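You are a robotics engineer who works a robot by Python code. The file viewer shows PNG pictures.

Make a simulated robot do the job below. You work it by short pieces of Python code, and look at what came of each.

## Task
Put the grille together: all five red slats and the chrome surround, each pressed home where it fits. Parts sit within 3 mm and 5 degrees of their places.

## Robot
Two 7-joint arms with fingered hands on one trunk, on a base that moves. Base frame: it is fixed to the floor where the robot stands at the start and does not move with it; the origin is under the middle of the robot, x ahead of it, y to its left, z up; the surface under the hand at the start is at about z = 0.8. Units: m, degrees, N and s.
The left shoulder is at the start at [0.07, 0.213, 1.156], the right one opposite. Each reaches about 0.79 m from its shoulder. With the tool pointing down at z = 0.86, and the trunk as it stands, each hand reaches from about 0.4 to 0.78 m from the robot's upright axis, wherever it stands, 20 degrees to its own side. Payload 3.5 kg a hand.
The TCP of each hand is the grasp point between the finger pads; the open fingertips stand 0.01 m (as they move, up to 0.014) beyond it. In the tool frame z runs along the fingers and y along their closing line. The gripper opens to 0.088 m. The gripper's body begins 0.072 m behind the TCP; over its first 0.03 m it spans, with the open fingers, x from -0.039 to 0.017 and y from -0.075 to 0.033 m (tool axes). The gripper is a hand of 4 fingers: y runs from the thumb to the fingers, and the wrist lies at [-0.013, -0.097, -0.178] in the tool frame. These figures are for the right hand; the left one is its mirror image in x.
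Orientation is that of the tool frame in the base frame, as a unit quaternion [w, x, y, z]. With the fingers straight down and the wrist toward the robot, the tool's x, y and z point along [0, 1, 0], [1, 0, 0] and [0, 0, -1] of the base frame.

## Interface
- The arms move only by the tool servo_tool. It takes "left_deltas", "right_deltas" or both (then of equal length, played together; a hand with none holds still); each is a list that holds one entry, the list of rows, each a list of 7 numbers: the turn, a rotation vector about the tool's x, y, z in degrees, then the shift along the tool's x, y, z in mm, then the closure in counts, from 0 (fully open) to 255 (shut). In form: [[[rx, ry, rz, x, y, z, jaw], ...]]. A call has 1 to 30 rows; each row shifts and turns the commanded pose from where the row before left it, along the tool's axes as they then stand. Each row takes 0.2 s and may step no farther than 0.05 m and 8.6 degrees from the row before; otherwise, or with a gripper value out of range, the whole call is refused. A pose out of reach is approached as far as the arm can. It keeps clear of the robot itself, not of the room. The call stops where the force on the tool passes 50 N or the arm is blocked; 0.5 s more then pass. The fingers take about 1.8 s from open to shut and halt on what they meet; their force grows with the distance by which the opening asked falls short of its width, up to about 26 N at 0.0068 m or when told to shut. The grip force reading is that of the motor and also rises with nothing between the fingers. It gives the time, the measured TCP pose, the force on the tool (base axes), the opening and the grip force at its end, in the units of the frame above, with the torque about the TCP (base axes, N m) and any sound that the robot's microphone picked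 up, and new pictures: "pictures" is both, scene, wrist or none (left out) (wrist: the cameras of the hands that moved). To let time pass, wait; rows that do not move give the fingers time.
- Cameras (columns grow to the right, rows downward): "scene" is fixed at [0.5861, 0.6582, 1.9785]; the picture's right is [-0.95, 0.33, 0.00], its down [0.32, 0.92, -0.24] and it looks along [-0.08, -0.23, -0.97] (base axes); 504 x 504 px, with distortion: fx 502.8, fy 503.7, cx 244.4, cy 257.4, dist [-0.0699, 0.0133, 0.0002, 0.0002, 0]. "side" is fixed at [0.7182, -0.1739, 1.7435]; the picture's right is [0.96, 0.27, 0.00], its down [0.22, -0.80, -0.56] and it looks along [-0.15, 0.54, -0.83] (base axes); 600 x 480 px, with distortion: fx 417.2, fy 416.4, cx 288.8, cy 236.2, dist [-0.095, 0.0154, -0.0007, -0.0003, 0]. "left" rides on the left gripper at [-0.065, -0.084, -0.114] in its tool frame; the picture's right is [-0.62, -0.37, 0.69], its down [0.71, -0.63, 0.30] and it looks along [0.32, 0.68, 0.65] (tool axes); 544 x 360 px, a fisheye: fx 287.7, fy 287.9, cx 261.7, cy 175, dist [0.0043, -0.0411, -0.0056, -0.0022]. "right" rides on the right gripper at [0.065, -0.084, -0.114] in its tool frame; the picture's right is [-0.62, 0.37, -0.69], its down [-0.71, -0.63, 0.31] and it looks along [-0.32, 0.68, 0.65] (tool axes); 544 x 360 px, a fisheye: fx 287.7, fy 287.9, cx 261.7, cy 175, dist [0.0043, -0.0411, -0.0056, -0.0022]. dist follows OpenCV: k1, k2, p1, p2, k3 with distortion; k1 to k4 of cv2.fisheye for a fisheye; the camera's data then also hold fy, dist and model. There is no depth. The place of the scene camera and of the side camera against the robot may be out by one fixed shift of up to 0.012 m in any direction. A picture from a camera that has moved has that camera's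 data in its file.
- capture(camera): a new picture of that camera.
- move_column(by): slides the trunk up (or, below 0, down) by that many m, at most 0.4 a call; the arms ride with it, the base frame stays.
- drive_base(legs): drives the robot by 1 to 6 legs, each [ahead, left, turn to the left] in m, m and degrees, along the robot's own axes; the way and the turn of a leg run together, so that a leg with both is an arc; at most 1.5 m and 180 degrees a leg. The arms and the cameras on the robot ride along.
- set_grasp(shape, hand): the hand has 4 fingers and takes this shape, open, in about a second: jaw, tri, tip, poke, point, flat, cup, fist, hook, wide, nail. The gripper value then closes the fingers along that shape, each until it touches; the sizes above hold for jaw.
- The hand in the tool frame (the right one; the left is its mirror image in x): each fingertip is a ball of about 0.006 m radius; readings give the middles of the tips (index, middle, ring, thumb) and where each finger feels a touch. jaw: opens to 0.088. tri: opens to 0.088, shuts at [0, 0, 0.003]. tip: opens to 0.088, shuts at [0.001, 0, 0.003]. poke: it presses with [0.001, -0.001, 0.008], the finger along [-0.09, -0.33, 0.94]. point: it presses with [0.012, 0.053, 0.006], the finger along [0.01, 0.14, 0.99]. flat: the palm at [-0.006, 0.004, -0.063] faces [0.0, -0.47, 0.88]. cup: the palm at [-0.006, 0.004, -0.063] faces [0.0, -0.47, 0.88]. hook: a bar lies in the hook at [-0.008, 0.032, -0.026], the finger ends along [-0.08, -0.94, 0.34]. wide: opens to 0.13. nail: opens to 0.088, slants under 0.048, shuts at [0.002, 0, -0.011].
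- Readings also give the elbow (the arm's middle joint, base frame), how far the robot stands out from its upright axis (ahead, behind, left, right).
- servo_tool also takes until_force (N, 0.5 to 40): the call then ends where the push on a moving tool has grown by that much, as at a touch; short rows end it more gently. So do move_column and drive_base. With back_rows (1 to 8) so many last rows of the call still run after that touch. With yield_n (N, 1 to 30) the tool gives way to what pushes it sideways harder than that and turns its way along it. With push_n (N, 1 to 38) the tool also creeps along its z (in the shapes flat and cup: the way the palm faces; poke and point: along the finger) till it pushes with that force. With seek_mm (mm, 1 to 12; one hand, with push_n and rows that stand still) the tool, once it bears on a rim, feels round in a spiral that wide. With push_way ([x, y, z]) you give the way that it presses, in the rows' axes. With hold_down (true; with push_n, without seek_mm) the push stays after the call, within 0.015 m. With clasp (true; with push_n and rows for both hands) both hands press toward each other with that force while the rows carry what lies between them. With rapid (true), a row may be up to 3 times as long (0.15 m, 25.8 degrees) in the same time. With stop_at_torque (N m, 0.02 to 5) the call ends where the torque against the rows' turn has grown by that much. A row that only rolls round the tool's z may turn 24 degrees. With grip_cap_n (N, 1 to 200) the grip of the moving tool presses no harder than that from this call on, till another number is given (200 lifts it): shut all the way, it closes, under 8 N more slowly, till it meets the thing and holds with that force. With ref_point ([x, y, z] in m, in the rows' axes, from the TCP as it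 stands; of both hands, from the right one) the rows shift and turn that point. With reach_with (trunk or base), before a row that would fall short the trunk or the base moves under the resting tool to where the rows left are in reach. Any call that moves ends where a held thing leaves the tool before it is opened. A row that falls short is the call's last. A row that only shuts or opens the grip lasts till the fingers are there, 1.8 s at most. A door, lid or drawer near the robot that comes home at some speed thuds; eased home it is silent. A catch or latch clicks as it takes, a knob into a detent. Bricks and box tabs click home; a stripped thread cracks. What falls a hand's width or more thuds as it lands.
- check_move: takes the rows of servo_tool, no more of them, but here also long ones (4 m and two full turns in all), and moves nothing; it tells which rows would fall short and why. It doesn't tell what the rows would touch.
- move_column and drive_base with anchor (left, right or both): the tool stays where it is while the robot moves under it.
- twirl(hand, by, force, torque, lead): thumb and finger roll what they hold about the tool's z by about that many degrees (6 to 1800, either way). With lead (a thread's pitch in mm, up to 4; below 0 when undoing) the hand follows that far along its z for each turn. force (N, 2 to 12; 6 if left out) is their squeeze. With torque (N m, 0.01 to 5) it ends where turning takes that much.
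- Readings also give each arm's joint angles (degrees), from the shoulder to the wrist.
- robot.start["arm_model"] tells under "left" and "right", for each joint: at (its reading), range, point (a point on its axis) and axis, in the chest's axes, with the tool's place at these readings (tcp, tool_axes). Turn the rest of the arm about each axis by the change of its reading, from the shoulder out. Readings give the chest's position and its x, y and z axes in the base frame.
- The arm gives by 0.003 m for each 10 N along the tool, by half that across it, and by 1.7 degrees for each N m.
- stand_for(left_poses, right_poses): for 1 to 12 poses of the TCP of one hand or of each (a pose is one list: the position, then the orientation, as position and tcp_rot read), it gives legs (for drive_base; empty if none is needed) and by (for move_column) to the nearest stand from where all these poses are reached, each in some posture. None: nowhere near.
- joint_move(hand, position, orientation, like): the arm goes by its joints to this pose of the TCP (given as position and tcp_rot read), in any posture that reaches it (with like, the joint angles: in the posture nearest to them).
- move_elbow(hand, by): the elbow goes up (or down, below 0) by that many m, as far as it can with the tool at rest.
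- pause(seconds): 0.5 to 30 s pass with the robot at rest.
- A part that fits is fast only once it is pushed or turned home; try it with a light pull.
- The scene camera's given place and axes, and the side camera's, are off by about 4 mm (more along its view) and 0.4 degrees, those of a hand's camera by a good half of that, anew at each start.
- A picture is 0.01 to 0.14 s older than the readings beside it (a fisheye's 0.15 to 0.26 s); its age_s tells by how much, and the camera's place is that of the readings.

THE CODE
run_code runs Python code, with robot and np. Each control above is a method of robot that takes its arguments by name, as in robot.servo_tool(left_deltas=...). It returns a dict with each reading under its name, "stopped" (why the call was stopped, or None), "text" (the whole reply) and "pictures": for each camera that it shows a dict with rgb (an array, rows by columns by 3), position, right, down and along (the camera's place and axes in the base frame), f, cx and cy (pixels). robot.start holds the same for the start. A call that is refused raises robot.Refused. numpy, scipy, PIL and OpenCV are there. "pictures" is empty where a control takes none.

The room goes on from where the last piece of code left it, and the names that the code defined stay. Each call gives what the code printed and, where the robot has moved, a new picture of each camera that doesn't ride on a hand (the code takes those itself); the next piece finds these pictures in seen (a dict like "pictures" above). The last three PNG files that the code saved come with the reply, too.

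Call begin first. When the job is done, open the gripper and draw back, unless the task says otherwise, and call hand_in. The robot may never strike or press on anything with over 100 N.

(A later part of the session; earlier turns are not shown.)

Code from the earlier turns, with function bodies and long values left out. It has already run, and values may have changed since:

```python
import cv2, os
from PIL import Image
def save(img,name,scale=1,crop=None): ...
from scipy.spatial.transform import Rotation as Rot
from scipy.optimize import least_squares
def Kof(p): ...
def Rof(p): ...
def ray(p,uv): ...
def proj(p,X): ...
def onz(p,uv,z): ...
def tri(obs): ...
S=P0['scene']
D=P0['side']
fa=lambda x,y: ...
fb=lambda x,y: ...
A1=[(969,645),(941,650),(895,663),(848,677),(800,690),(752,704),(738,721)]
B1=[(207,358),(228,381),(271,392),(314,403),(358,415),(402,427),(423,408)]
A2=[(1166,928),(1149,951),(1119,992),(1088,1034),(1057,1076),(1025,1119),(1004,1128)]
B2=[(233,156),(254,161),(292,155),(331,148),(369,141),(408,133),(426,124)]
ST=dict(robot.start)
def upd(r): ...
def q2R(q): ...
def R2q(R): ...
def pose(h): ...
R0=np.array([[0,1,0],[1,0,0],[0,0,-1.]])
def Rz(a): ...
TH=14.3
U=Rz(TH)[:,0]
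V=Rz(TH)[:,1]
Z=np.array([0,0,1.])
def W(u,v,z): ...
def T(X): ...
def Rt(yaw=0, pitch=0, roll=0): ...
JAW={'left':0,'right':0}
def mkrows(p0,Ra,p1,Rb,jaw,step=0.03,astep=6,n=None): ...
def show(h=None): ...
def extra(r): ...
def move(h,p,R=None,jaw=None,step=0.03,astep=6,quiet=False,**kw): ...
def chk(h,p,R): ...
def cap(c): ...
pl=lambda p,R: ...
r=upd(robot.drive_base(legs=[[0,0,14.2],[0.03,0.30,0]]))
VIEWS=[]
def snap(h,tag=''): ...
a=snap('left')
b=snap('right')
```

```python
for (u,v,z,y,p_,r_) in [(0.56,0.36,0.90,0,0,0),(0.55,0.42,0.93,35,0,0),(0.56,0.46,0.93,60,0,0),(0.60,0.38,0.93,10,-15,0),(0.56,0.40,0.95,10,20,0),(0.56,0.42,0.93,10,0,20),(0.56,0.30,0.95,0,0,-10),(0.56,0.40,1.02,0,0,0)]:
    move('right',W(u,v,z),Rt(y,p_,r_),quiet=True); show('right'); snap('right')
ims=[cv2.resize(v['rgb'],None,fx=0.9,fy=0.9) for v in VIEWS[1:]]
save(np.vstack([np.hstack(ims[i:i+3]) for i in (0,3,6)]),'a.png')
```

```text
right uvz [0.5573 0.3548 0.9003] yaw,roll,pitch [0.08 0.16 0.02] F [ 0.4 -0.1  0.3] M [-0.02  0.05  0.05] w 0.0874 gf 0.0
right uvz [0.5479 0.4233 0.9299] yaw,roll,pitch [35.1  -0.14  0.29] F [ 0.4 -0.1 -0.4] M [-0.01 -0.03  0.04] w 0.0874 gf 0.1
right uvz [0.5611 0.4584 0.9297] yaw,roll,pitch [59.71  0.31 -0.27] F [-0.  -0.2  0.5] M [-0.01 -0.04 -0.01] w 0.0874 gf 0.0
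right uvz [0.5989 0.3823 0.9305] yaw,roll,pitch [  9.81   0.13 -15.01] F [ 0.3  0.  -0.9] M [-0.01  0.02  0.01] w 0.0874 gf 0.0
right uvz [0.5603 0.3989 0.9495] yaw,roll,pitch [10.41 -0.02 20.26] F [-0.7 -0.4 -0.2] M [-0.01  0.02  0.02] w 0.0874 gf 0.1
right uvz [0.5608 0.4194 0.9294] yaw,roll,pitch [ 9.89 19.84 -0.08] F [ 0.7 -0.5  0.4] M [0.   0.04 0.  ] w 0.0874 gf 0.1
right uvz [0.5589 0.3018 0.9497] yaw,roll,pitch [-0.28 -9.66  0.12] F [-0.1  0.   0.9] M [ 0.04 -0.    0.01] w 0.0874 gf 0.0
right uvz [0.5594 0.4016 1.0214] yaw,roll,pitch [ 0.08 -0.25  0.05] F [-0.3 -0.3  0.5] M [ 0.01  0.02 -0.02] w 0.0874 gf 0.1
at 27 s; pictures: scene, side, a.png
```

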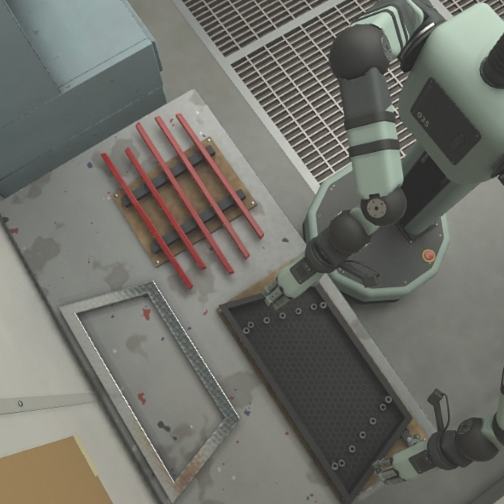

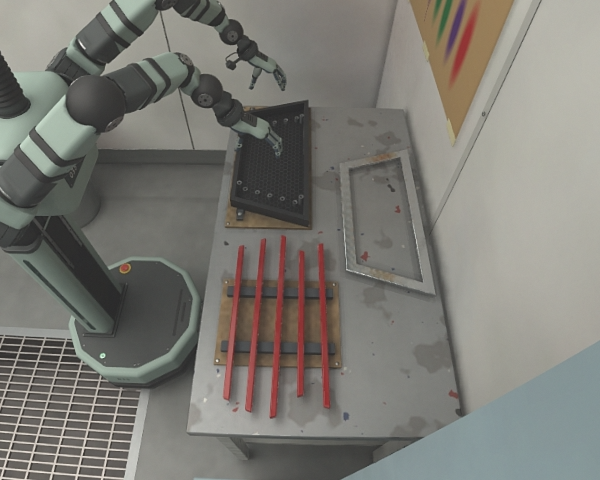

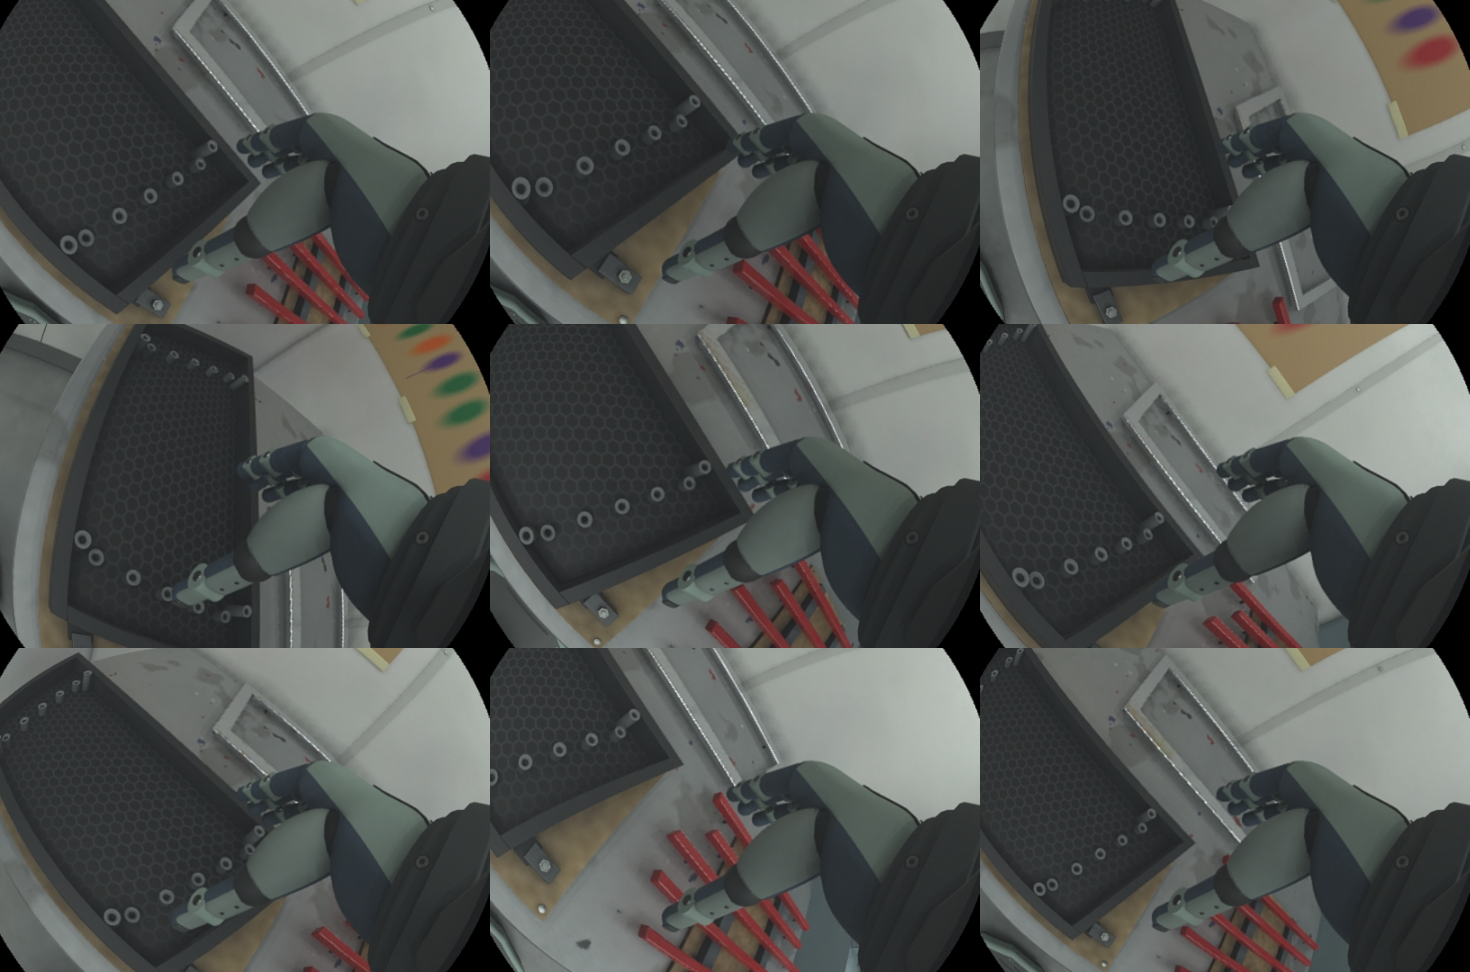

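```python
move('right',W(0.52,0.17,0.97),Rt(),quiet=True); move('right',W(0.50,0.17,0.89),Rt(),quiet=True); show('right'); b=snap('right','slat')
save(b['rgb'],'b.png',2.5)
n0=len(VIEWS)
for (u,v,z,y,p_,r_) in [(0.56,0.79,0.90,0,0,0),(0.55,0.74,0.93,-35,0,0),(0.54,0.70,0.95,-60,0,0),(0.60,0.77,0.93,-10,-15,0),(0.56,0.76,0.95,-10,20,0),(0.56,0.76,0.93,-10,0,-20),(0.56,0.78,0.93,25,0,0),(0.54,0.62,1.0,0,0,0),(0.56,0.50,0.93,0,0,0)]:
    move('left',W(u,v,z),Rt(y,p_,r_),quiet=True); show('left'); snap('left')
ims=[cv2.resize(v['rgb'],None,fx=0.9,fy=0.9) for v in VIEWS[n0:]]
save(np.vstack([np.hstack(ims[i:i+3]) for i in (0,3,6)]),'a.png')
```

```text
right uvz [0.4995 0.1734 0.8922] yaw,roll,pitch [-0.17  0.02 -0.16] F [ 0.1 -0.3 -0.5] M [-0.01  0.01  0.  ] w 0.0878 gf 0.0
left uvz [0.5583 0.7909 0.9023] yaw,roll,pitch [0.08 0.07 0.09] F [ 0.  -0.3 -0.3] M [0.01 0.06 0.02] w 0.0874 gf 0.1
left uvz [0.5512 0.7403 0.9296] yaw,roll,pitch [-35.24   0.13  -0.19] F [-1.  -0.2 -0.6] M [-0.01 -0.01  0.03] w 0.0874 gf 0.1
left uvz [0.5403 0.7009 0.9487] yaw,roll,pitch [-59.99   0.11   0.04] F [-0.5 -0.4 -0.3] M [-0.03  0.01 -0.01] w 0.0874 gf 0.0
left uvz [0.5984 0.7699 0.9293] yaw,roll,pitch [ -9.49  -0.51 -15.16] F [ 0.5  0.6 -0.5] M [-0.   -0.02 -0.05] w 0.0874 gf 0.1
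left uvz [0.5597 0.7577 0.9528] yaw,roll,pitch [-10.12  -0.09  20.21] F [-0.4 -0.6  0.5] M [ 0.02 -0.01 -0.01] w 0.0874 gf 0.0
left uvz [0.5606 0.7618 0.9291] yaw,roll,pitch [ -9.79 -19.95  -0.38] F [-0.3 -0.1 -0.3] M [-0.01  0.01 -0.01] w 0.0874 gf 0.2
left uvz [0.5614 0.7803 0.9302] yaw,roll,pitch [25.03  0.04  0.36] F [0.7 0.3 0.1] M [ 0.02 -0.01 -0.01] w 0.0874 gf 0.0
left uvz [0.5376 0.6186 1.0013] yaw,roll,pitch [-0.17  0.02 -0.16] F [ 0.3 -0.2  1.2] M [0.   0.   0.02] w 0.0874 gf 0.0
left uvz [0.5641 0.4975 0.9293] yaw,roll,pitch [-0.17  0.02 -0.16] F [ 0.2 -0.9 -0.5] M [ 0.01 -0.01 -0.02] w 0.0874 gf 0.1
at 50 s; pictures: scene, side, b.png, a.png
```

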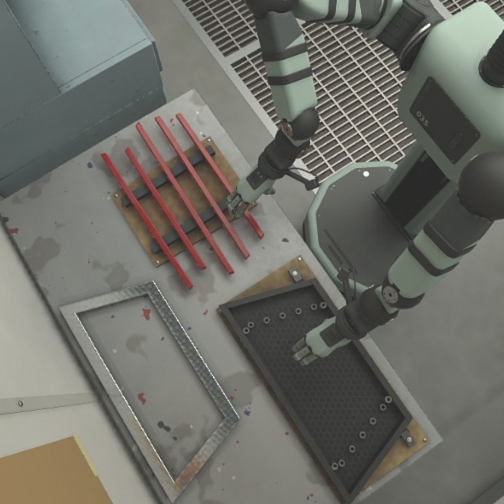

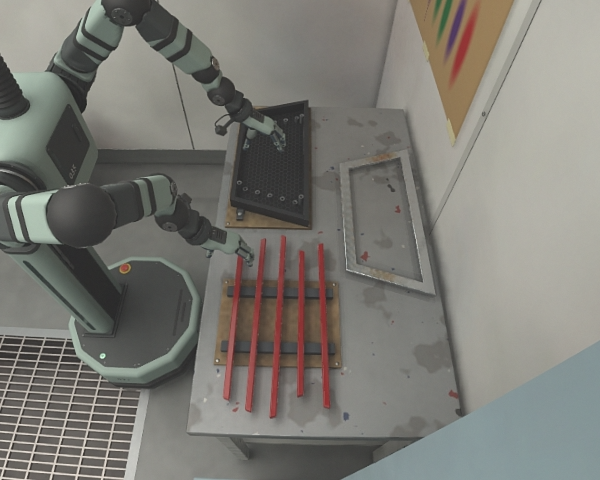

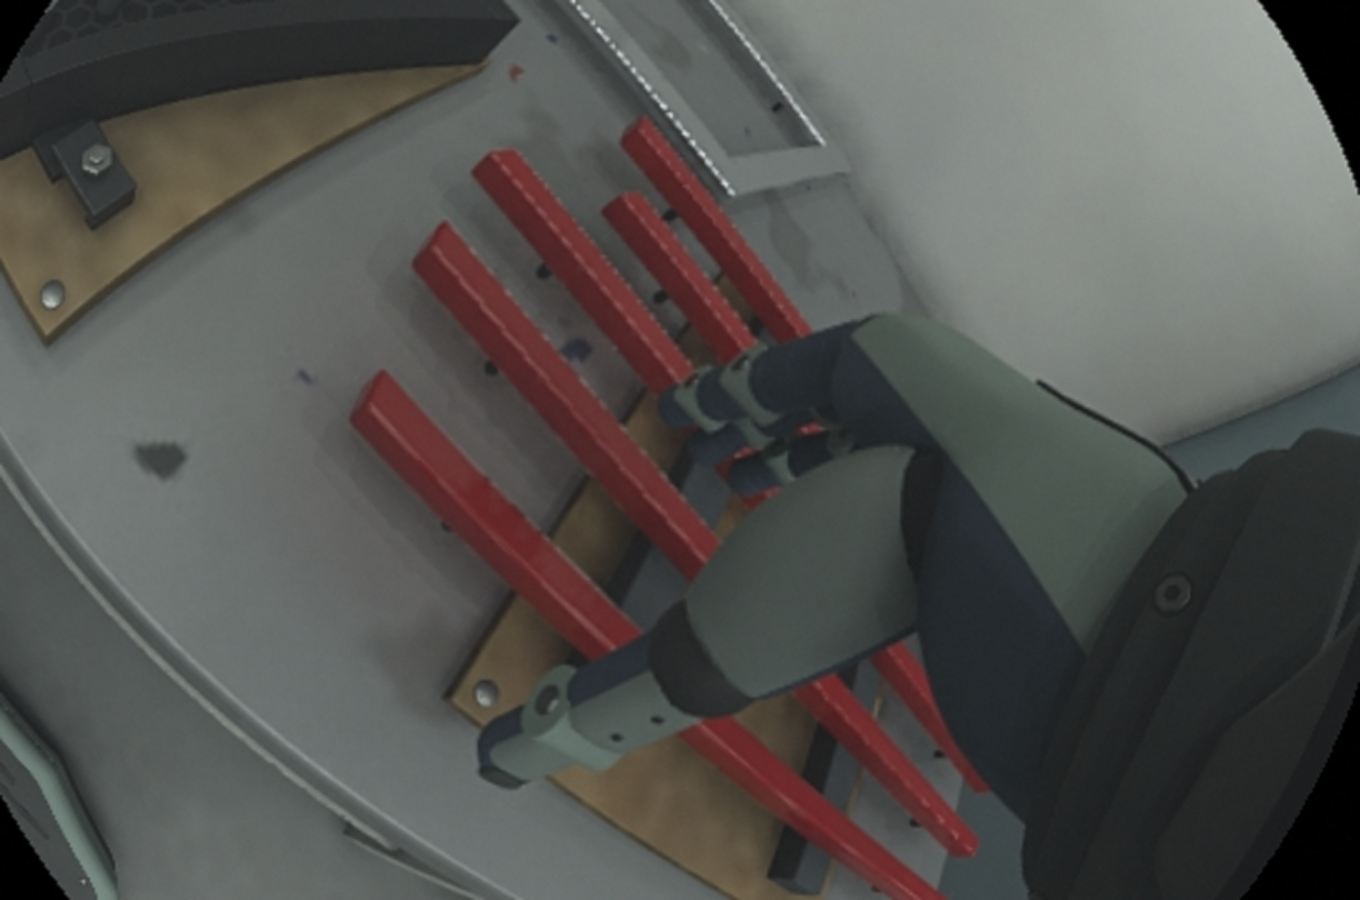

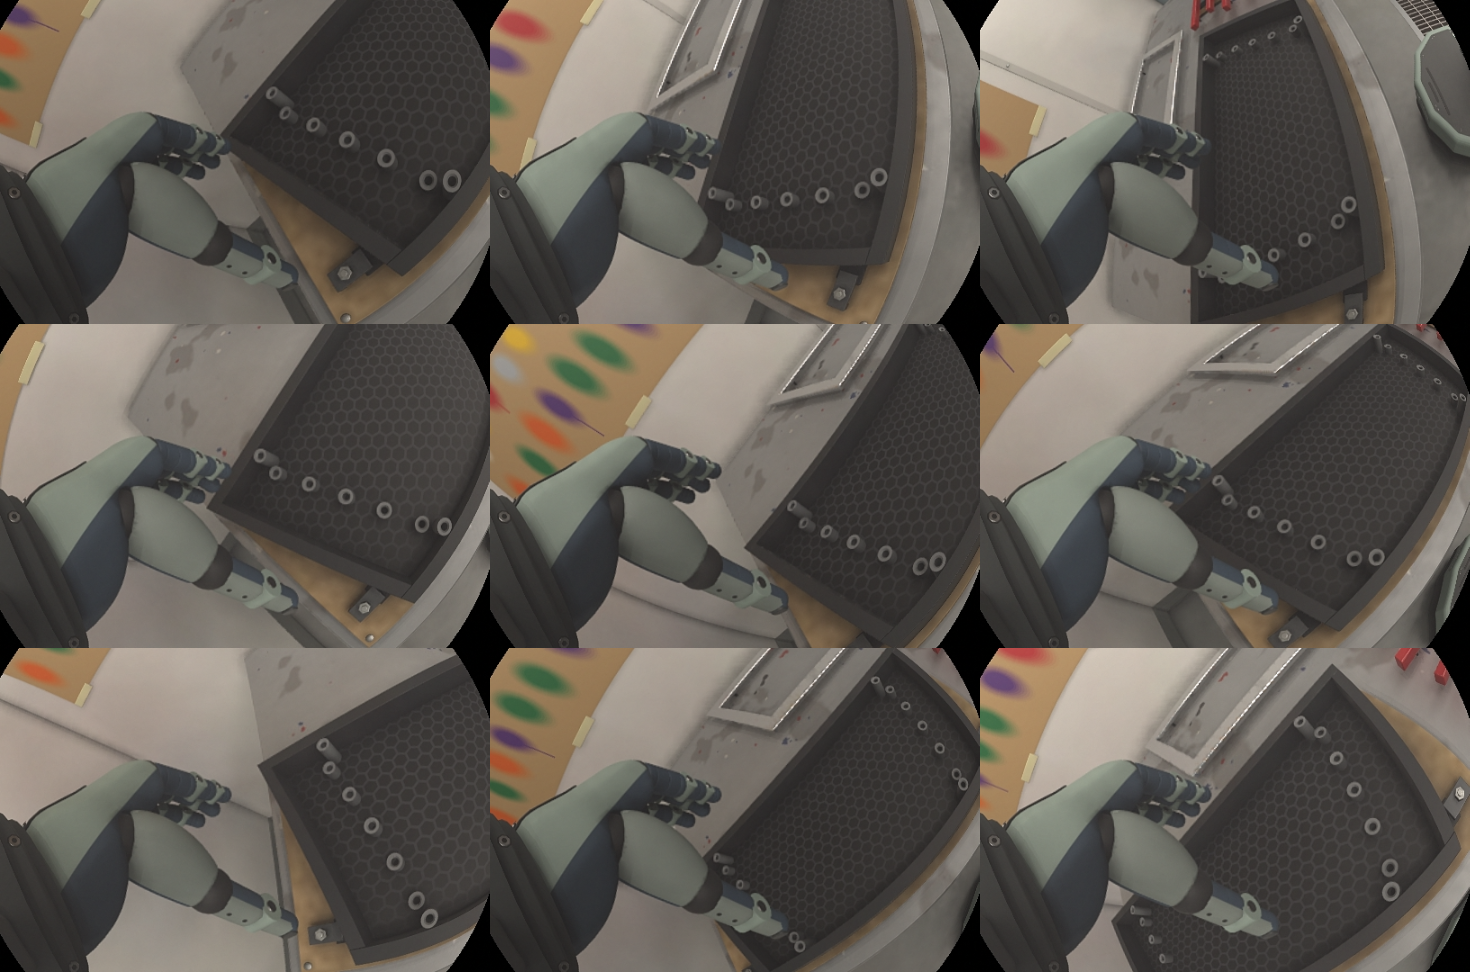

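```python
from scipy.ndimage import gaussian_filter
SOCK=np.array([tri([(S,fa(*a)),(D,fb(*b))])[0] for a,b in zip(A1+A2,B1+B2)])
def ortho(p,u0,u1,v0,v1,z,res):
    # rows: u descending (far at top); columns: v descending (left at left)
    us=np.arange(u1,u0-1e-9,-res);vs=np.arange(v1,v0-1e-9,-res)
    uu,vv=np.meshgrid(us,vs,indexing='ij')
    X=uu[...,None]*U+vv[...,None]*V+z*Z
    px=proj(p,X.reshape(-1,3)).reshape(len(us),len(vs),2).astype(np.float32)
    return cv2.remap(p['rgb'],px[...,0],px[...,1],cv2.INTER_CUBIC),us,vs
def ringT(res,ro=0.0068,ri=0.0034,sig=0.0006):
    n=int(0.009/res);g=np.arange(-n,n+1)*res;r=np.hypot(*np.meshgrid(g,g))
    t=((r<ro)&(r>ri)).astype(np.float32); return gaussian_filter(t,sig/res)
def findring(p,X,rad=0.008,res=0.00025):
    c=T(X);w=rad+0.009
    im,us,vs=ortho(p,c[0]-w,c[0]+w,c[1]-w,c[1]+w,c[2],res)
    g=im.astype(np.float32).mean(2)
    mmpp=np.linalg.norm(X-p['position'])/p['f']
    t=ringT(res,sig=max(0.0005,0.6*mmpp))
    m=cv2.matchTemplate(g,t,cv2.TM_CCOEFF_NORMED)
    i,j=np.unravel_index(m.argmax(),m.shape)
    if i in(0,m.shape[0]-1) or j in(0,m.shape[1]-1): return None,0
    di=0.5*(m[i-1,j]-m[i+1,j])/(m[i-1,j]-2*m[i,j]+m[i+1,j]);dj=0.5*(m[i,j-1]-m[i,j+1])/(m[i,j-1]-2*m[i,j]+m[i,j+1])
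    n=t.shape[0]//2
    Y=W(us[0]-(i+di+n)*res,vs[0]-(j+dj+n)*res,c[2])
    return Y,m[i,j]
for k in (0,1):
    p=VIEWS[k]
    for s in range(14):
        uv=proj(p,SOCK[s])[0]
        if 10<uv[0]<534 and 10<uv[1]<350:
            Y,sc=findring(p,SOCK[s]); print(k,s,None if Y is None else T(Y-SOCK[s])*1000,sc)
im,_,_=ortho(VIEWS[2],0.47,0.69,0.35,0.49,0.821,0.00025); save(np.clip(im*2.0,0,255).astype(np.uint8),'a.png')
```

```text
0 7 None 0
0 8 None 0
0 9 None 0
0 10 [ 3.7388 -2.2036  0.    ] 0.1855633
0 11 None 0
0 12 None 0
0 13 None 0
1 0 None 0
1 1 [-6.0882  2.2701  0.    ] 0.7304938
1 2 None 0
1 3 None 0
1 4 None 0
1 5 [ 2.3137 -2.8488  0.    ] 0.3130247
1 6 [ 1.8888 -3.6519  0.    ] 0.39181235
at 50 s; pictures: a.png
```

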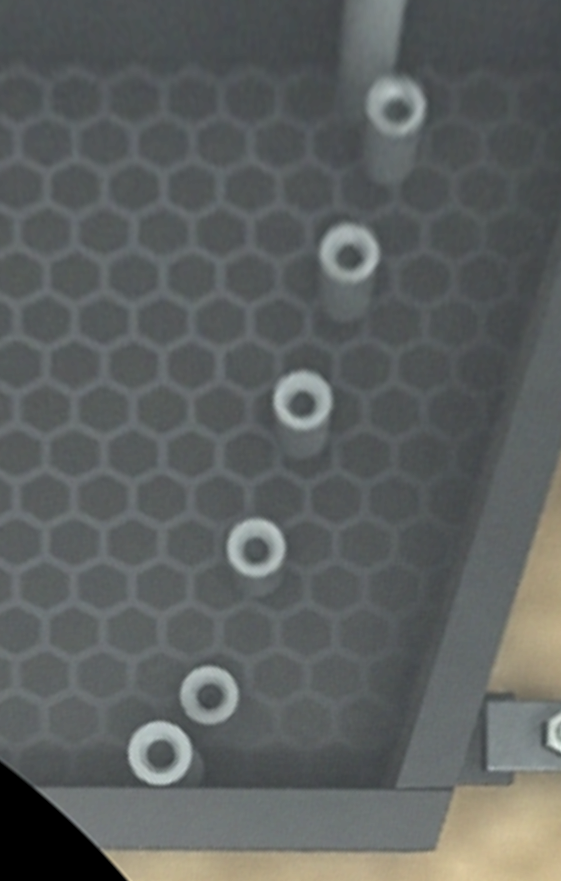

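```python
f25=lambda x,y:((x+.5)/2.5-.5,(y+.5)/2.5-.5)
Lp=[(1198,596),(1142,585),(1042,525),(948,472),(866,427),(795,390),(763,339)]
Rp=[(191,680),(239,661),(333,599),(418,544),(493,495),(557,456),(590,406)]
for zz in (0.821,0.826):
  for i in range(7):
    z=zz+(0.017 if i in(0,6) else 0)
    print(i,T(onz(VIEWS[1],f25(*Rp[i]),z)[0]),T(SOCK[i]),T(onz(VIEWS[0],f25(*Lp[i]),z)[0]),T(SOCK[7+i]))
print(tri([(VIEWS[1],f25(*Rp[1])),(VIEWS[-1],(900/2.2,0))])[0] if 0 else '')
for i,pp in enumerate([(1391,891),(1389,866),(1372,826),(1354,789),(1336,758),(1321,732),(1300,721)]):
    X,e=tri([(VIEWS[1],f25(*Rp[i])),(VIEWS[-1],((pp[0]-980)/0.9,(pp[1]-648)/0.9))]);print(T(X),e)
```

```text
0 [0.4995 0.4451 0.838 ] [0.4903 0.4508 0.8391] [0.4975 0.6931 0.838 ] [0.4902 0.7027 0.836 ]
1 [0.5164 0.4353 0.821 ] [0.5069 0.4413 0.8215] [0.5149 0.703  0.821 ] [0.508  0.7113 0.8227]
2 [0.5533 0.4235 0.821 ] [0.5429 0.43   0.8217] [0.5525 0.7145 0.821 ] [0.5432 0.723  0.8203]
3 [0.5898 0.4118 0.821 ] [0.5791 0.4189 0.8217] [0.5903 0.7261 0.821 ] [0.5797 0.7345 0.8194]
4 [0.6268 0.4003 0.821 ] [0.6154 0.4069 0.8218] [0.6278 0.7376 0.821 ] [0.6156 0.7459 0.8187]
5 [0.663  0.3882 0.821 ] [0.6517 0.3955 0.8213] [0.6655 0.7494 0.821 ] [0.6526 0.757  0.8197]
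6 [0.6799 0.3949 0.838 ] [0.6685 0.4018 0.8381] [0.6817 0.7424 0.838 ] [0.6696 0.7497 0.8369]
0 [0.499  0.4456 0.843 ] [0.4903 0.4508 0.8391] [0.4971 0.6933 0.843 ] [0.4902 0.7027 0.836 ]
1 [0.5156 0.4359 0.826 ] [0.5069 0.4413 0.8215] [0.5141 0.703  0.826 ] [0.508  0.7113 0.8227]
2 [0.5517 0.4244 0.826 ] [0.5429 0.43   0.8217] [0.5508 0.7143 0.826 ] [0.5432 0.723  0.8203]
3 [0.5873 0.413  0.826 ] [0.5791 0.4189 0.8217] [0.5877 0.7257 0.826 ] [0.5797 0.7345 0.8194]
4 [0.6236 0.4018 0.826 ] [0.6154 0.4069 0.8218] [0.6244 0.7368 0.826 ] [0.6156 0.7459 0.8187]
5 [0.6589 0.3899 0.826 ] [0.6517 0.3955 0.8213] [0.6613 0.7484 0.826 ] [0.6526 0.757  0.8197]
6 [0.6751 0.3966 0.843 ] [0.6685 0.4018 0.8381] [0.6767 0.7415 0.843 ] [0.6696 0.7497 0.8369]

[0.4966 0.4456 0.8461] [2.978855872278082, 2.907427426831477]
[0.5145 0.4357 0.8246] [1.5975380583201342, 1.6004066987150427]
[0.5501 0.4245 0.8264] [1.6740757711154333, 1.711200075305534]
[0.5889 0.4119 0.8211] [0.8054514299304399, 0.8398906963449353]
[0.6265 0.4004 0.821 ] [0.28675902433897166, 0.302678676083493]
[0.6663 0.3868 0.8169] [0.00425003964208356, 0.004520653827961196]
[0.6828 0.394  0.8358] [0.48291914564498756, 0.5107435795678714]
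at 50 s; pictures: none, as the robot has not moved
```

```python
SOCK0=SOCK.copy()
SK=np.array([ (onz(VIEWS[1],f25(*Rp[i]),0.823+(0.017 if i in(0,6) else 0))[0]) for i in range(7)]+[(onz(VIEWS[0],f25(*Lp[i]),0.823+(0.017 if i in(0,6) else 0))[0]) for i in range(7)])
def ringT(res,ro=0.0074,ri=0.0040,sig=0.0006):
    n=int(0.0095/res);g=np.arange(-n,n+1)*res;r=np.hypot(*np.meshgrid(g,g))
    t=((r<ro)&(r>ri)).astype(np.float32); return gaussian_filter(t,sig/res)
CAL={'left':np.zeros(6),'right':np.zeros(6),'scene':np.zeros(6),'side':np.zeros(6)}
def corr(p,c=None,name=None):
    c=CAL[name or p['hand']] if c is None else c
    R=Rof(p); q=dict(p); q['position']=p['position']+R.T@c[:3]
    R2=Rot.from_rotvec(c[3:]).as_matrix()@R; q['right'],q['down'],q['along']=R2; return q
def detect(views,rad):
    obs=[]
    for k,p in views:
        q=corr(p)
        for s in range(14):
            uv=proj(q,SK[s])[0]
            if not(12<uv[0]<p['rgb'].shape[1]-12 and 12<uv[1]<p['rgb'].shape[0]-12): continue
            d=SK[s]-q['position']; el=-d[2]/np.linalg.norm(d)
            if el<0.6: continue
            Y,sc=findring(q,SK[s],rad)
            if sc>0.72: obs.append((k,s,proj(q,Y)[0],sc))
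    return obs
hv=[(k,p) for k,p in enumerate(VIEWS) if p['tag']=='']
def bundle(obs):
    def res(x):
        cal={'left':x[:6],'right':x[6:12]};X=x[12:].reshape(14,3);out=[]
        cs={k:corr(VIEWS[k],cal[VIEWS[k]['hand']]) for k in set(o[0] for o in obs)}
        for k,s,uv,sc in obs: out.append(proj(cs[k],X[s])[0]-uv)
        return np.r_[np.concatenate(out),x[:3]/0.003,x[3:6]/0.005,x[6:9]/0.003,x[9:12]/0.005]
    o=least_squares(res,np.r_[CAL['left'],CAL['right'],SK.ravel()],loss='soft_l1',x_scale=0.001)
    return o
for rad in(0.006,0.004):
    obs=detect(hv,rad);o=bundle(obs);CAL['left']=o.x[:6];CAL['right']=o.x[6:12];SK=o.x[12:].reshape(14,3)
    e=o.fun[:2*len(obs)].reshape(-1,2);print(len(obs),np.sqrt((e**2).mean()))
print(CAL);print(T(SK))
for k,p in hv:
    m=[i for i,ob in enumerate(obs) if ob[0]==k]
    print(k,p['hand'],len(m),e[m].mean(0) if m else '',e[m].std(0) if m else '')
```

```text
125 0.5387746361752431
130 0.5273339483414661
{'left': array([ 0.0018,  0.0029,  0.0032,  0.0019, -0.0066, -0.0022]), 'right': array([-0.0026,  0.0017, -0.0038,  0.0044, -0.0016,  0.0036]), 'scene': array([0., 0., 0., 0., 0., 0.]), 'side': array([0., 0., 0., 0., 0., 0.])}
[[0.4931 0.4473 0.8436]
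 [0.5094 0.4374 0.8287]
 [0.5451 0.4263 0.8274]
 [0.5809 0.4149 0.8271]
 [0.6167 0.4034 0.8269]
 [0.6521 0.3922 0.8275]
 [0.6691 0.3984 0.843 ]
 [0.4948 0.6949 0.8424]
 [0.5115 0.7045 0.826 ]
 [0.5475 0.7152 0.825 ]
 [0.5838 0.7262 0.8247]
 [0.6197 0.7372 0.825 ]
 [0.6555 0.748  0.8251]
 [0.6727 0.7417 0.8407]]
0 left 7 [0.4196 0.0517] [0.0652 0.1307]
1 right 7 [-1.2471 -0.3761] [0.1621 0.2428]
2 right 7 [0.3091 0.1526] [0.2672 0.2001]
3 right 5 [0.282 0.064] [0.0965 0.0503]
4 right 7 [-0.4508  0.1954] [0.139  0.1652]
5 right 7 [-0.6876 -0.3979] [0.0836 0.1597]
6 right 6 [0.6752 0.6675] [0.1325 0.0671]
7 right 7 [ 0.3535 -0.7427] [0.0708 0.3207]
8 right 5 [0.4894 0.0629] [0.2139 0.0591]
9 right 9 [0.2007 0.4048] [0.0972 0.2057]
11 left 7 [ 0.3635 -0.4637] [0.1778 0.1222]
12 left 7 [-1.0751  0.5131] [0.1432 0.0411]
13 left 4 [ 0.8984 -0.553 ] [0.0791 0.0524]
14 left 7 [ 0.566  -0.1072] [0.1941 0.1779]
15 left 6 [-0.547   0.9832] [0.1393 0.1776]
16 left 7 [-0.1584 -0.2359] [0.1016 0.0772]
17 left 7 [-0.441 -0.184] [0.2464 0.3204]
18 left 11 [ 0.2557 -0.124 ] [0.2462 0.0884]
19 left 7 [-0.2002  0.33  ] [0.185  0.2652]
at 50 s; pictures: none, as the robot has not moved
```

```python
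move('left',W(0.56,0.60,0.97),Rt(),quiet=True)
n0=len(VIEWS)
for (u,v,z,y,p_,r_) in [(0.49,0.10,0.875,0,25,0),(0.49,-0.03,0.875,0,25,0),(0.49,-0.17,0.875,0,25,0),(0.60,-0.16,0.90,0,0,0),(0.62,0.14,0.90,0,0,0),(0.68,0.0,1.0,0,-15,0)]:
    move('right',W(u,v,z),Rt(y,p_,r_),quiet=True); show('right'); snap('right','slat')
ims=[cv2.resize(v['rgb'],None,fx=1.4,fy=1.4,interpolation=cv2.INTER_CUBIC) for v in VIEWS[n0:]]
save(np.vstack([np.hstack(ims[i:i+2]) for i in (0,2,4)]),'a.png'); print(n0)
```

```text
right uvz [0.4927 0.0991 0.8718] yaw,roll,pitch [ 0.04  0.14 25.04] F [ 0.4 -0.5  0.5] M [ 0.03 -0.01 -0.02] w 0.0878 gf 0.0
right uvz [ 0.4894 -0.0295  0.8769] yaw,roll,pitch [ 0.13  0.12 25.06] F [-0.1 -0.7  0.3] M [-0.01  0.01  0.03] w 0.0878 gf 0.1
right uvz [ 0.4882 -0.1723  0.8754] yaw,roll,pitch [-0.43 -0.11 24.59] F [ 0.8 -0.2 -0.5] M [-0.   -0.01  0.01] w 0.0878 gf 0.0
right uvz [ 0.599  -0.1565  0.9021] yaw,roll,pitch [ 0.24 -0.11  0.23] F [-0.2 -0.7  0.1] M [-0.   -0.02 -0.01] w 0.0878 gf 0.0
right uvz [0.621  0.1404 0.8954] yaw,roll,pitch [ 0.24  0.   -0.  ] F [-0.  -0.5 -0.1] M [-0.04  0.01  0.04] w 0.0878 gf 0.1
right uvz [ 0.6793 -0.0033  1.0018] yaw,roll,pitch [ -0.11  -0.09 -15.08] F [ 0.9 -0.   0.4] M [ 0.02 -0.03  0.  ] w 0.0878 gf 0.0
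20
at 68 s; pictures: scene, side, a.png
```

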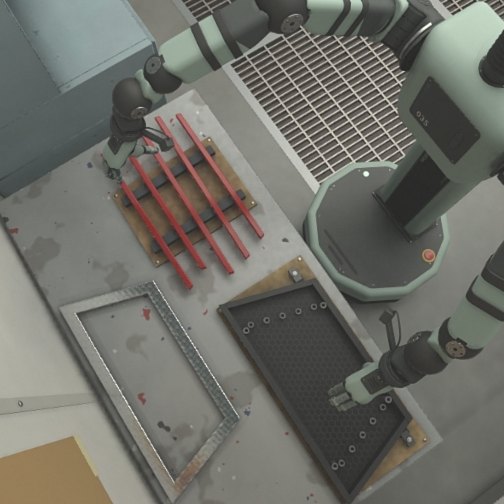

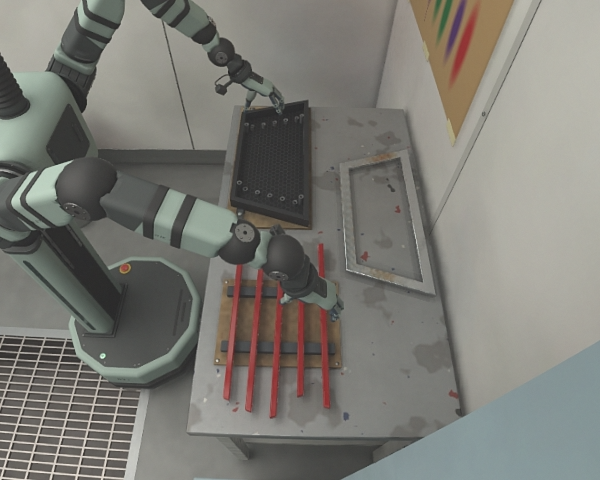

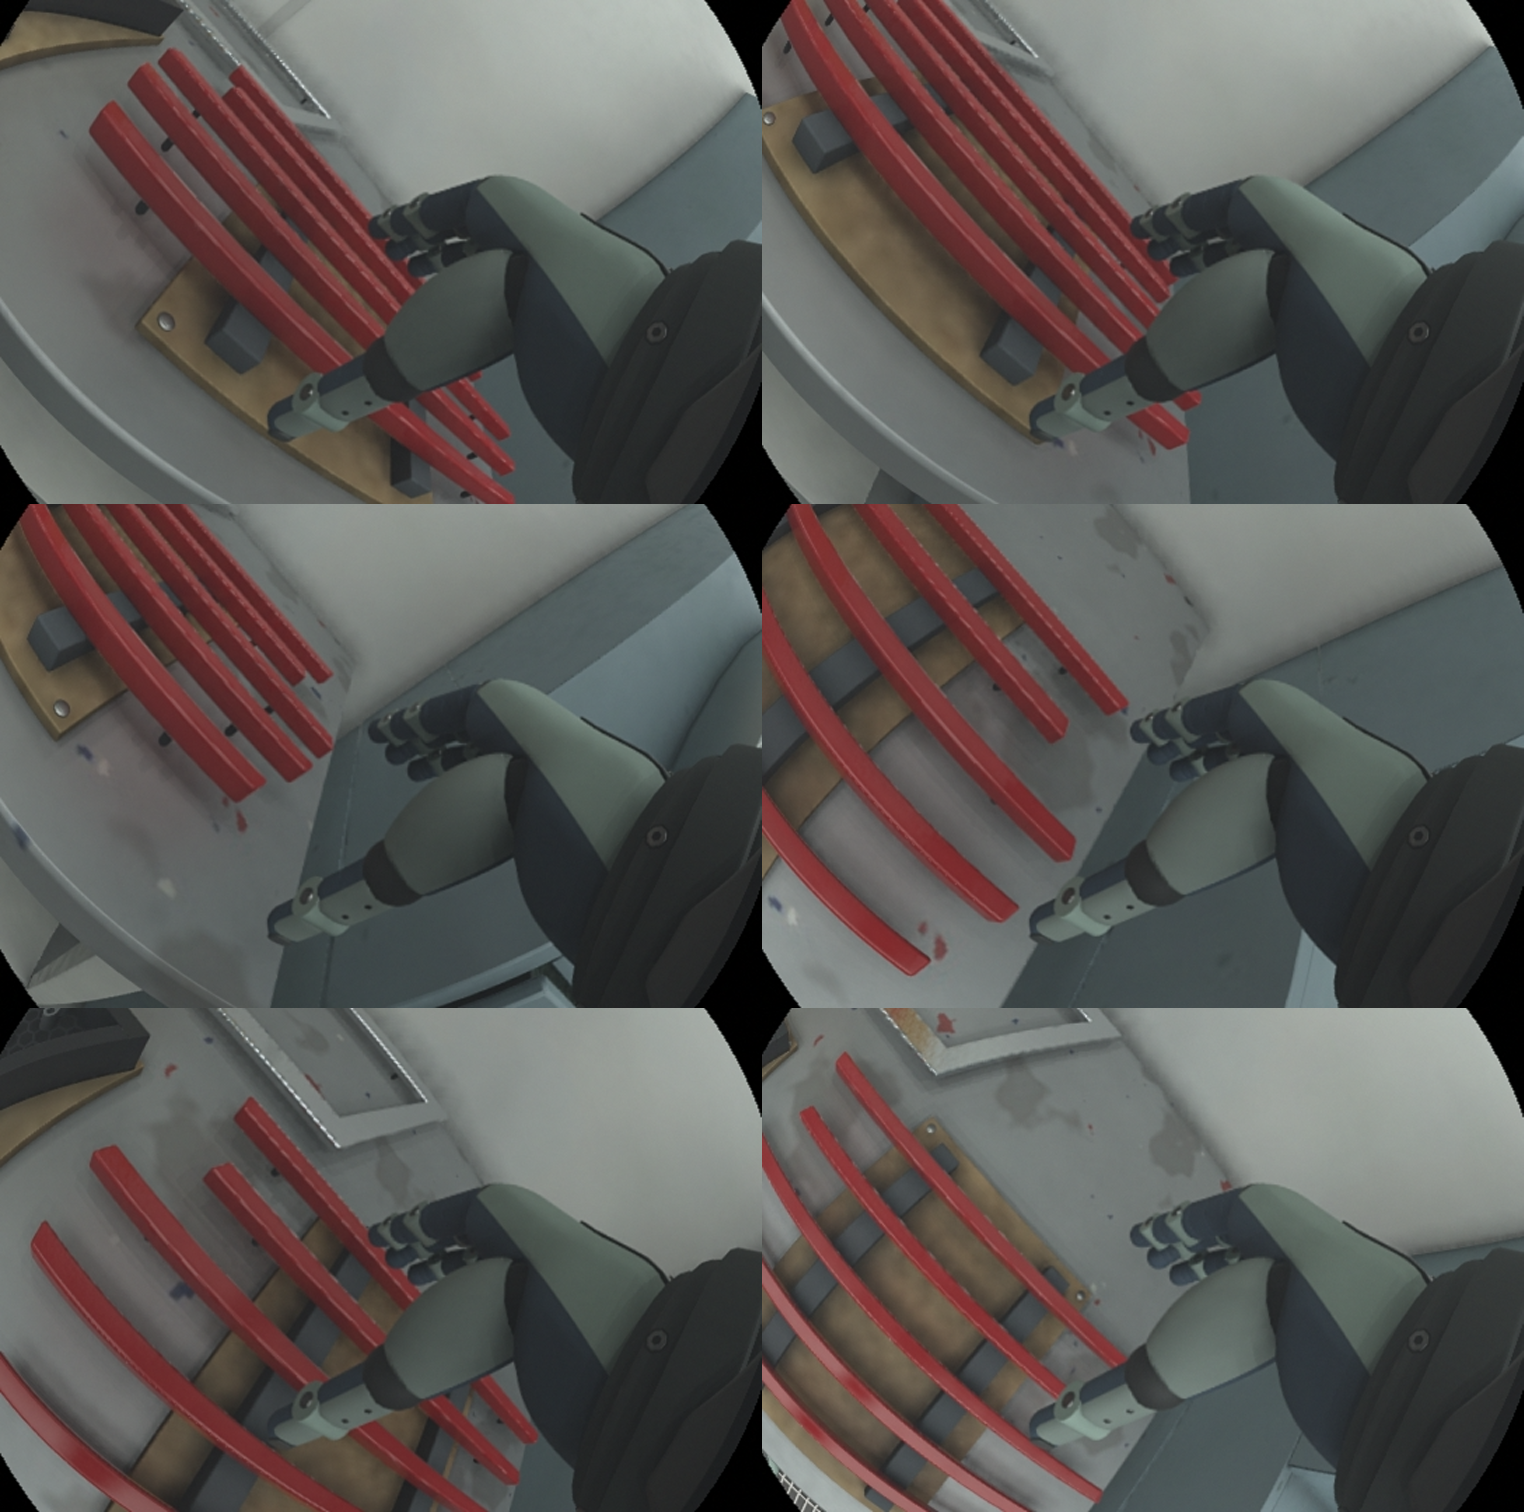

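```python
from PIL import ImageDraw
def grid(im,us,vs,step=0.01,lab=0.02,col=(255,255,0)):
    I=Image.fromarray(im);d=ImageDraw.Draw(I);res=abs(us[0]-us[1])
    for u in np.arange(np.ceil(us[-1]/step)*step,us[0],step):
        y=(us[0]-u)/res; big=abs(u/lab-round(u/lab))<1e-6
        d.line([(0,y),(12 if big else 6,y)],fill=col)
        if big: d.text((14,y-5),'%.0f'%(u*1000),fill=col)
    for v in np.arange(np.ceil(vs[-1]/step)*step,vs[0],step):
        x=(vs[0]-v)/res; big=abs(v/lab-round(v/lab))<1e-6
        d.line([(x,0),(x,12 if big else 6)],fill=col)
        if big: d.text((x-8,14),'%.0f'%(v*1000),fill=col)
    return np.array(I)
def og(p,*a,gain=1.3,**k):
    im,us,vs=ortho(p,*a); return grid(np.clip(im*gain,0,255).astype(np.uint8),us,vs,**k)
a=og(corr(VIEWS[24]),0.49,0.76,0.15,0.29,0.837,0.00025);b=og(corr(VIEWS[23]),0.49,0.76,-0.21,-0.07,0.837,0.00025)
save(np.hstack([a,b]),'a.png')
def vorth(p,u,v0,v1,z0,z1,res):
    zs=np.arange(z1,z0-1e-9,-res);vs=np.arange(v1,v0-1e-9,-res)
    zz,vv=np.meshgrid(zs,vs,indexing='ij');X=u*U+vv[...,None]*V+zz[...,None]*Z
    px=proj(p,X.reshape(-1,3)).reshape(len(zs),len(vs),2).astype(np.float32)
    return cv2.remap(p['rgb'],px[...,0],px[...,1],cv2.INTER_CUBIC),zs,vs
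save(np.hstack([cv2.resize(VIEWS[20]['rgb'][20:200,40:220],None,fx=4.5,fy=4.5,interpolation=cv2.INTER_CUBIC),cv2.resize(VIEWS[22]['rgb'][60:240,80:260],None,fx=4.5,fy=4.5,interpolation=cv2.INTER_CUBIC)]),'b.png')
```

```text
at 68 s; pictures: a.png, b.png
```

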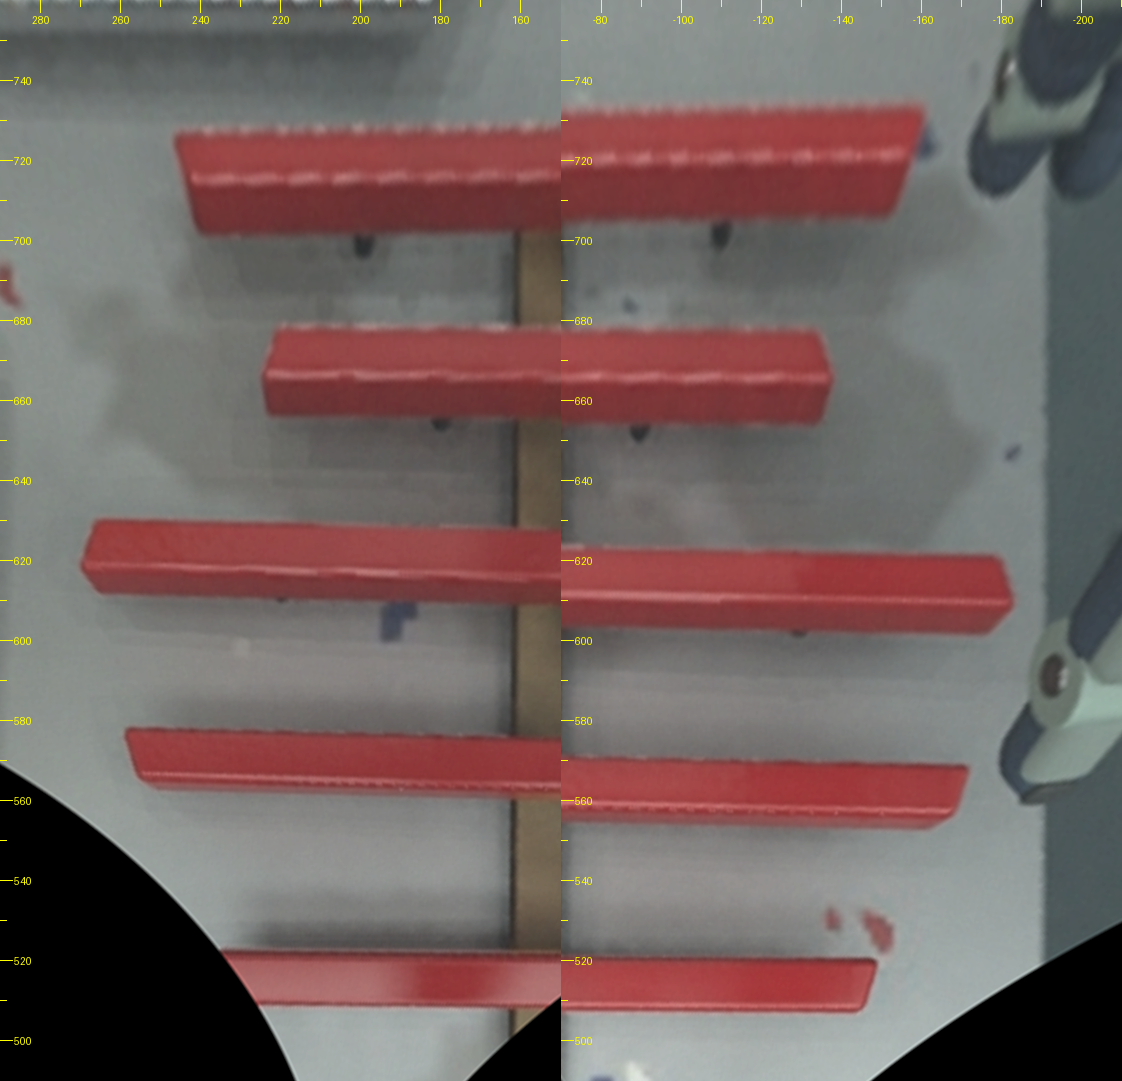

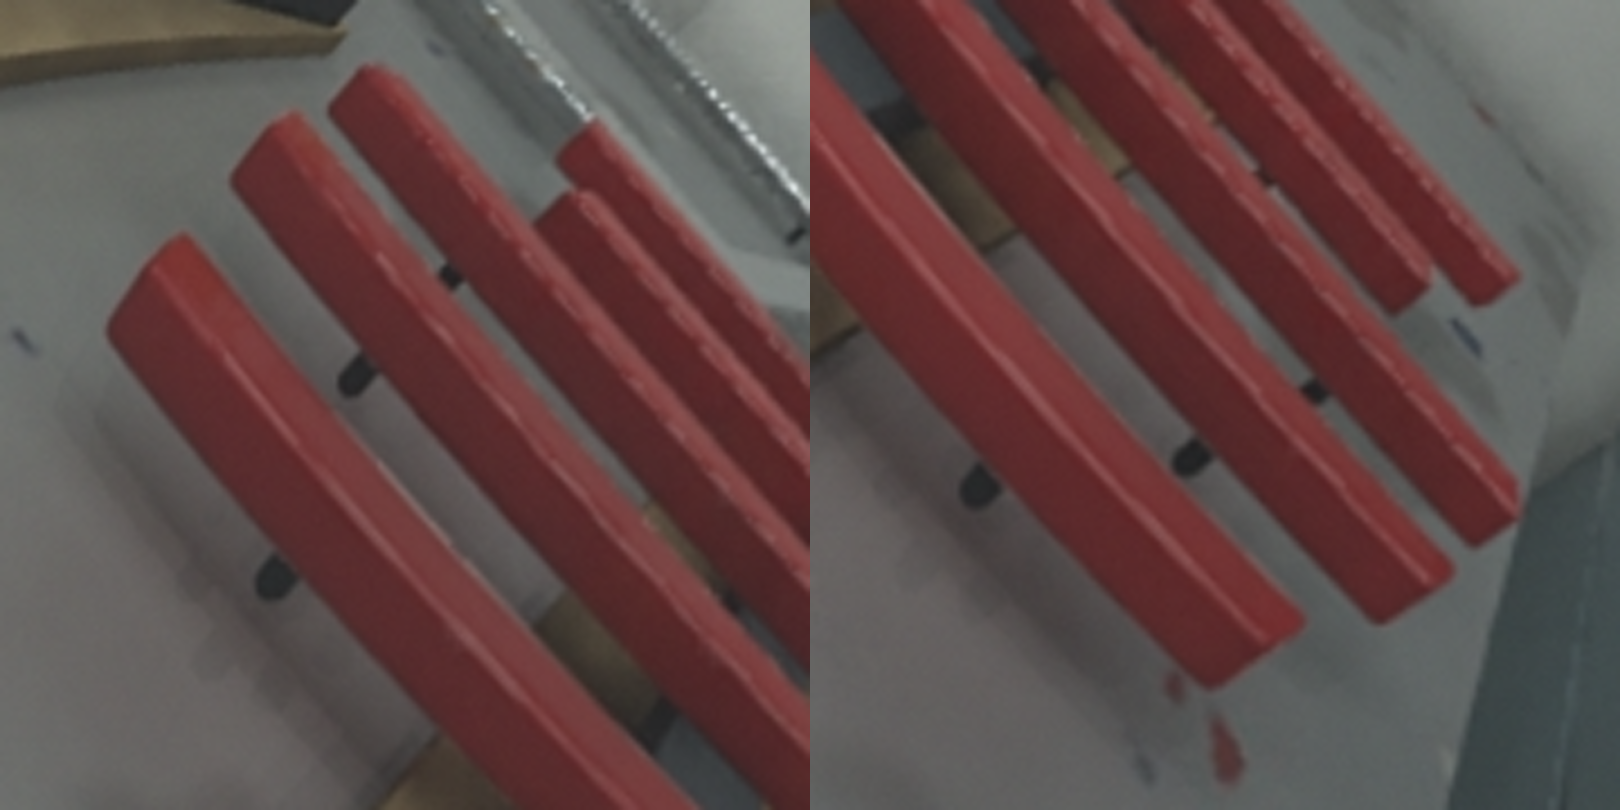

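```python
AM=robot.start['arm_model']
def fk(h,q):
    m=AM[h];R=np.eye(3);t=np.zeros(3);pts=[]
    for i in range(7):
        a=np.array(m['axis'][i]);a/=np.linalg.norm(a);p=np.array(m['point'][i])
        pts.append(R@p+t)
        Ri=Rot.from_rotvec(a*np.radians(q[i]-m['at'][i])).as_matrix()
        t=t+R@(p-Ri@p);R=R@Ri
    return R@np.array(m['tcp'])+t,R@np.array(m['tool_axes']).T,np.array(pts)
def ik(h,p,R,q0=None,n=12,seed=0):
    rg=np.array(AM[h]['range']);mid=rg.mean(1);hw=(rg[:,1]-rg[:,0])/2;rs=np.random.RandomState(seed);out=[]
    for k in range(n):
        x0=np.clip(q0,rg[:,0]+1,rg[:,1]-1) if (q0 is not None and k==0) else mid+hw*rs.uniform(-.8,.8,7)
        def f(q):
            a,b,_=fk(h,q);return np.r_[(a-p)*1000,np.degrees(Rot.from_matrix(R.T@b).as_rotvec())*3,1.0*((q-mid)/hw)**3]
        o=least_squares(f,x0,bounds=(rg[:,0],rg[:,1]),max_nfev=80)
        if np.abs(o.fun[:6]).max()<1: out.append((np.min(hw-np.abs(o.x-mid)),o.x))
    out.sort(key=lambda a:-a[0]);return out
# chest frame (robot facing the table): target ahead, left, down from chest
for a,l,dz in [(0.45,-0.2,-0.325),(0.55,-0.2,-0.325),(0.45,0,-0.325),(0.35,-0.2,-0.325),(0.45,-0.2,-0.42)]:
    s=''
    for y in (-60,-30,0,45,90,120,150,180):
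        o=ik('right',np.array([a,l,dz]),Rz(y)@R0,n=4); s+=' %d:%s'%(y,'%.0f'%o[0][0] if o else '-')
    print(a,l,dz,s)
```

```text
0.45 -0.2 -0.325  -60:20 -30:23 0:20 45:28 90:46 120:- 150:10 180:26
0.55 -0.2 -0.325  -60:20 -30:34 0:43 45:53 90:48 120:0 150:- 180:-
0.45 0 -0.325  -60:- -30:4 0:19 45:34 90:42 120:- 150:0 180:0
0.35 -0.2 -0.325  -60:11 -30:3 0:0 45:8 90:23 120:- 150:0 180:14
0.45 -0.2 -0.42  -60:20 -30:31 0:32 45:40 90:49 120:0 150:17 180:22
at 68 s; pictures: none, as the robot has not moved
```

```python
for a,l,dz in [(0.45,-0.25,-0.325),(0.5,-0.25,-0.40)]:
    print(a,l,dz)
    for y in (105,90,45,0,-30,-60,-90,-120,-150,-180,-210):
        o=ik('right',np.array([a,l,dz]),Rz(y)@R0,n=8)
        print(y,*(('%.0f'%o[0][0],np.round(o[0][1]),np.round(fk('right',o[0][1])[2][3],2)) if o else '-'))
```

```text
0.45 -0.25 -0.325
105 45 [ 114.   22.   -7.   86.  -38.  -45. -105.] [ 0.33 -0.33  0.09]
90 50 [ 115.   45.   23.   94.    8.  -38. -120.] [ 0.27 -0.42  0.07]
45 32 [124.  26. -11. 112. -30.   3. -72.] [ 0.3  -0.35  0.13]
0 20 [104.  59.  50. 124.  40.  39. -40.] [ 0.24 -0.46  0.02]
-30 22 [114.  27.  33. 122.  58.  35.  29.] [ 0.32 -0.33  0.09]
-60 27 [117.   4.  23. 114.  56.  10.  67.] [ 0.34 -0.22  0.11]
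-90 21 [115.  -2.  22. 101.  58. -16.  86.] [ 0.35 -0.19  0.1 ]
-120 19 [112.  -4.  18.  87.  57. -40. 101.] [ 0.35 -0.18  0.08]
-150 21 [108.  -2.  14.  74.  54. -60. 119.] [ 0.36 -0.2   0.06]
-180 28 [104.   7.  19.  66.  56. -69. 137.] [ 0.36 -0.24  0.05]
-210 33 [ 106.   10.  -12.   69.  -49.  -67. -124.] [ 0.35 -0.27  0.05]
0.5 -0.25 -0.4
105 45 [ 92.  23.   5.  56. -39. -53. -99.] [ 0.34 -0.33 -0.02]
90 49 [ 96.  26.   4.  66. -35. -40. -93.] [ 0.34 -0.34  0.  ]
45 52 [105.  32.   7.  92. -21.  -2. -73.] [ 0.32 -0.37  0.04]
0 40 [ 92.  49.  48. 104.  23.  36. -49.] [ 0.28 -0.42 -0.01]
-30 41 [103.  19.  27. 102.  43.  33.  20.] [ 0.35 -0.3   0.04]
-60 27 [101.   4.  24.  91.  56.  11.  56.] [ 0.36 -0.23  0.03]
-90 18 [ 98.  -5.  19.  75.  59. -17.  76.] [ 0.36 -0.18  0.01]
-120 12 [ 92. -11.   6.  56.  55. -49.  94.] [ 0.36 -0.16 -0.02]
-150 16 [  81.   -2.  -25.   27.  -57.  -83. -156.] [ 0.35 -0.22 -0.07]
-180 22 [ 81.  -1.   1.  29.  33. -90. 149.] [ 0.35 -0.21 -0.07]
-210 29 [  81.   14.   10.   31.  -33.  -85. -131.] [ 0.35 -0.28 -0.07]
at 68 s; pictures: none, as the robot has not moved
```

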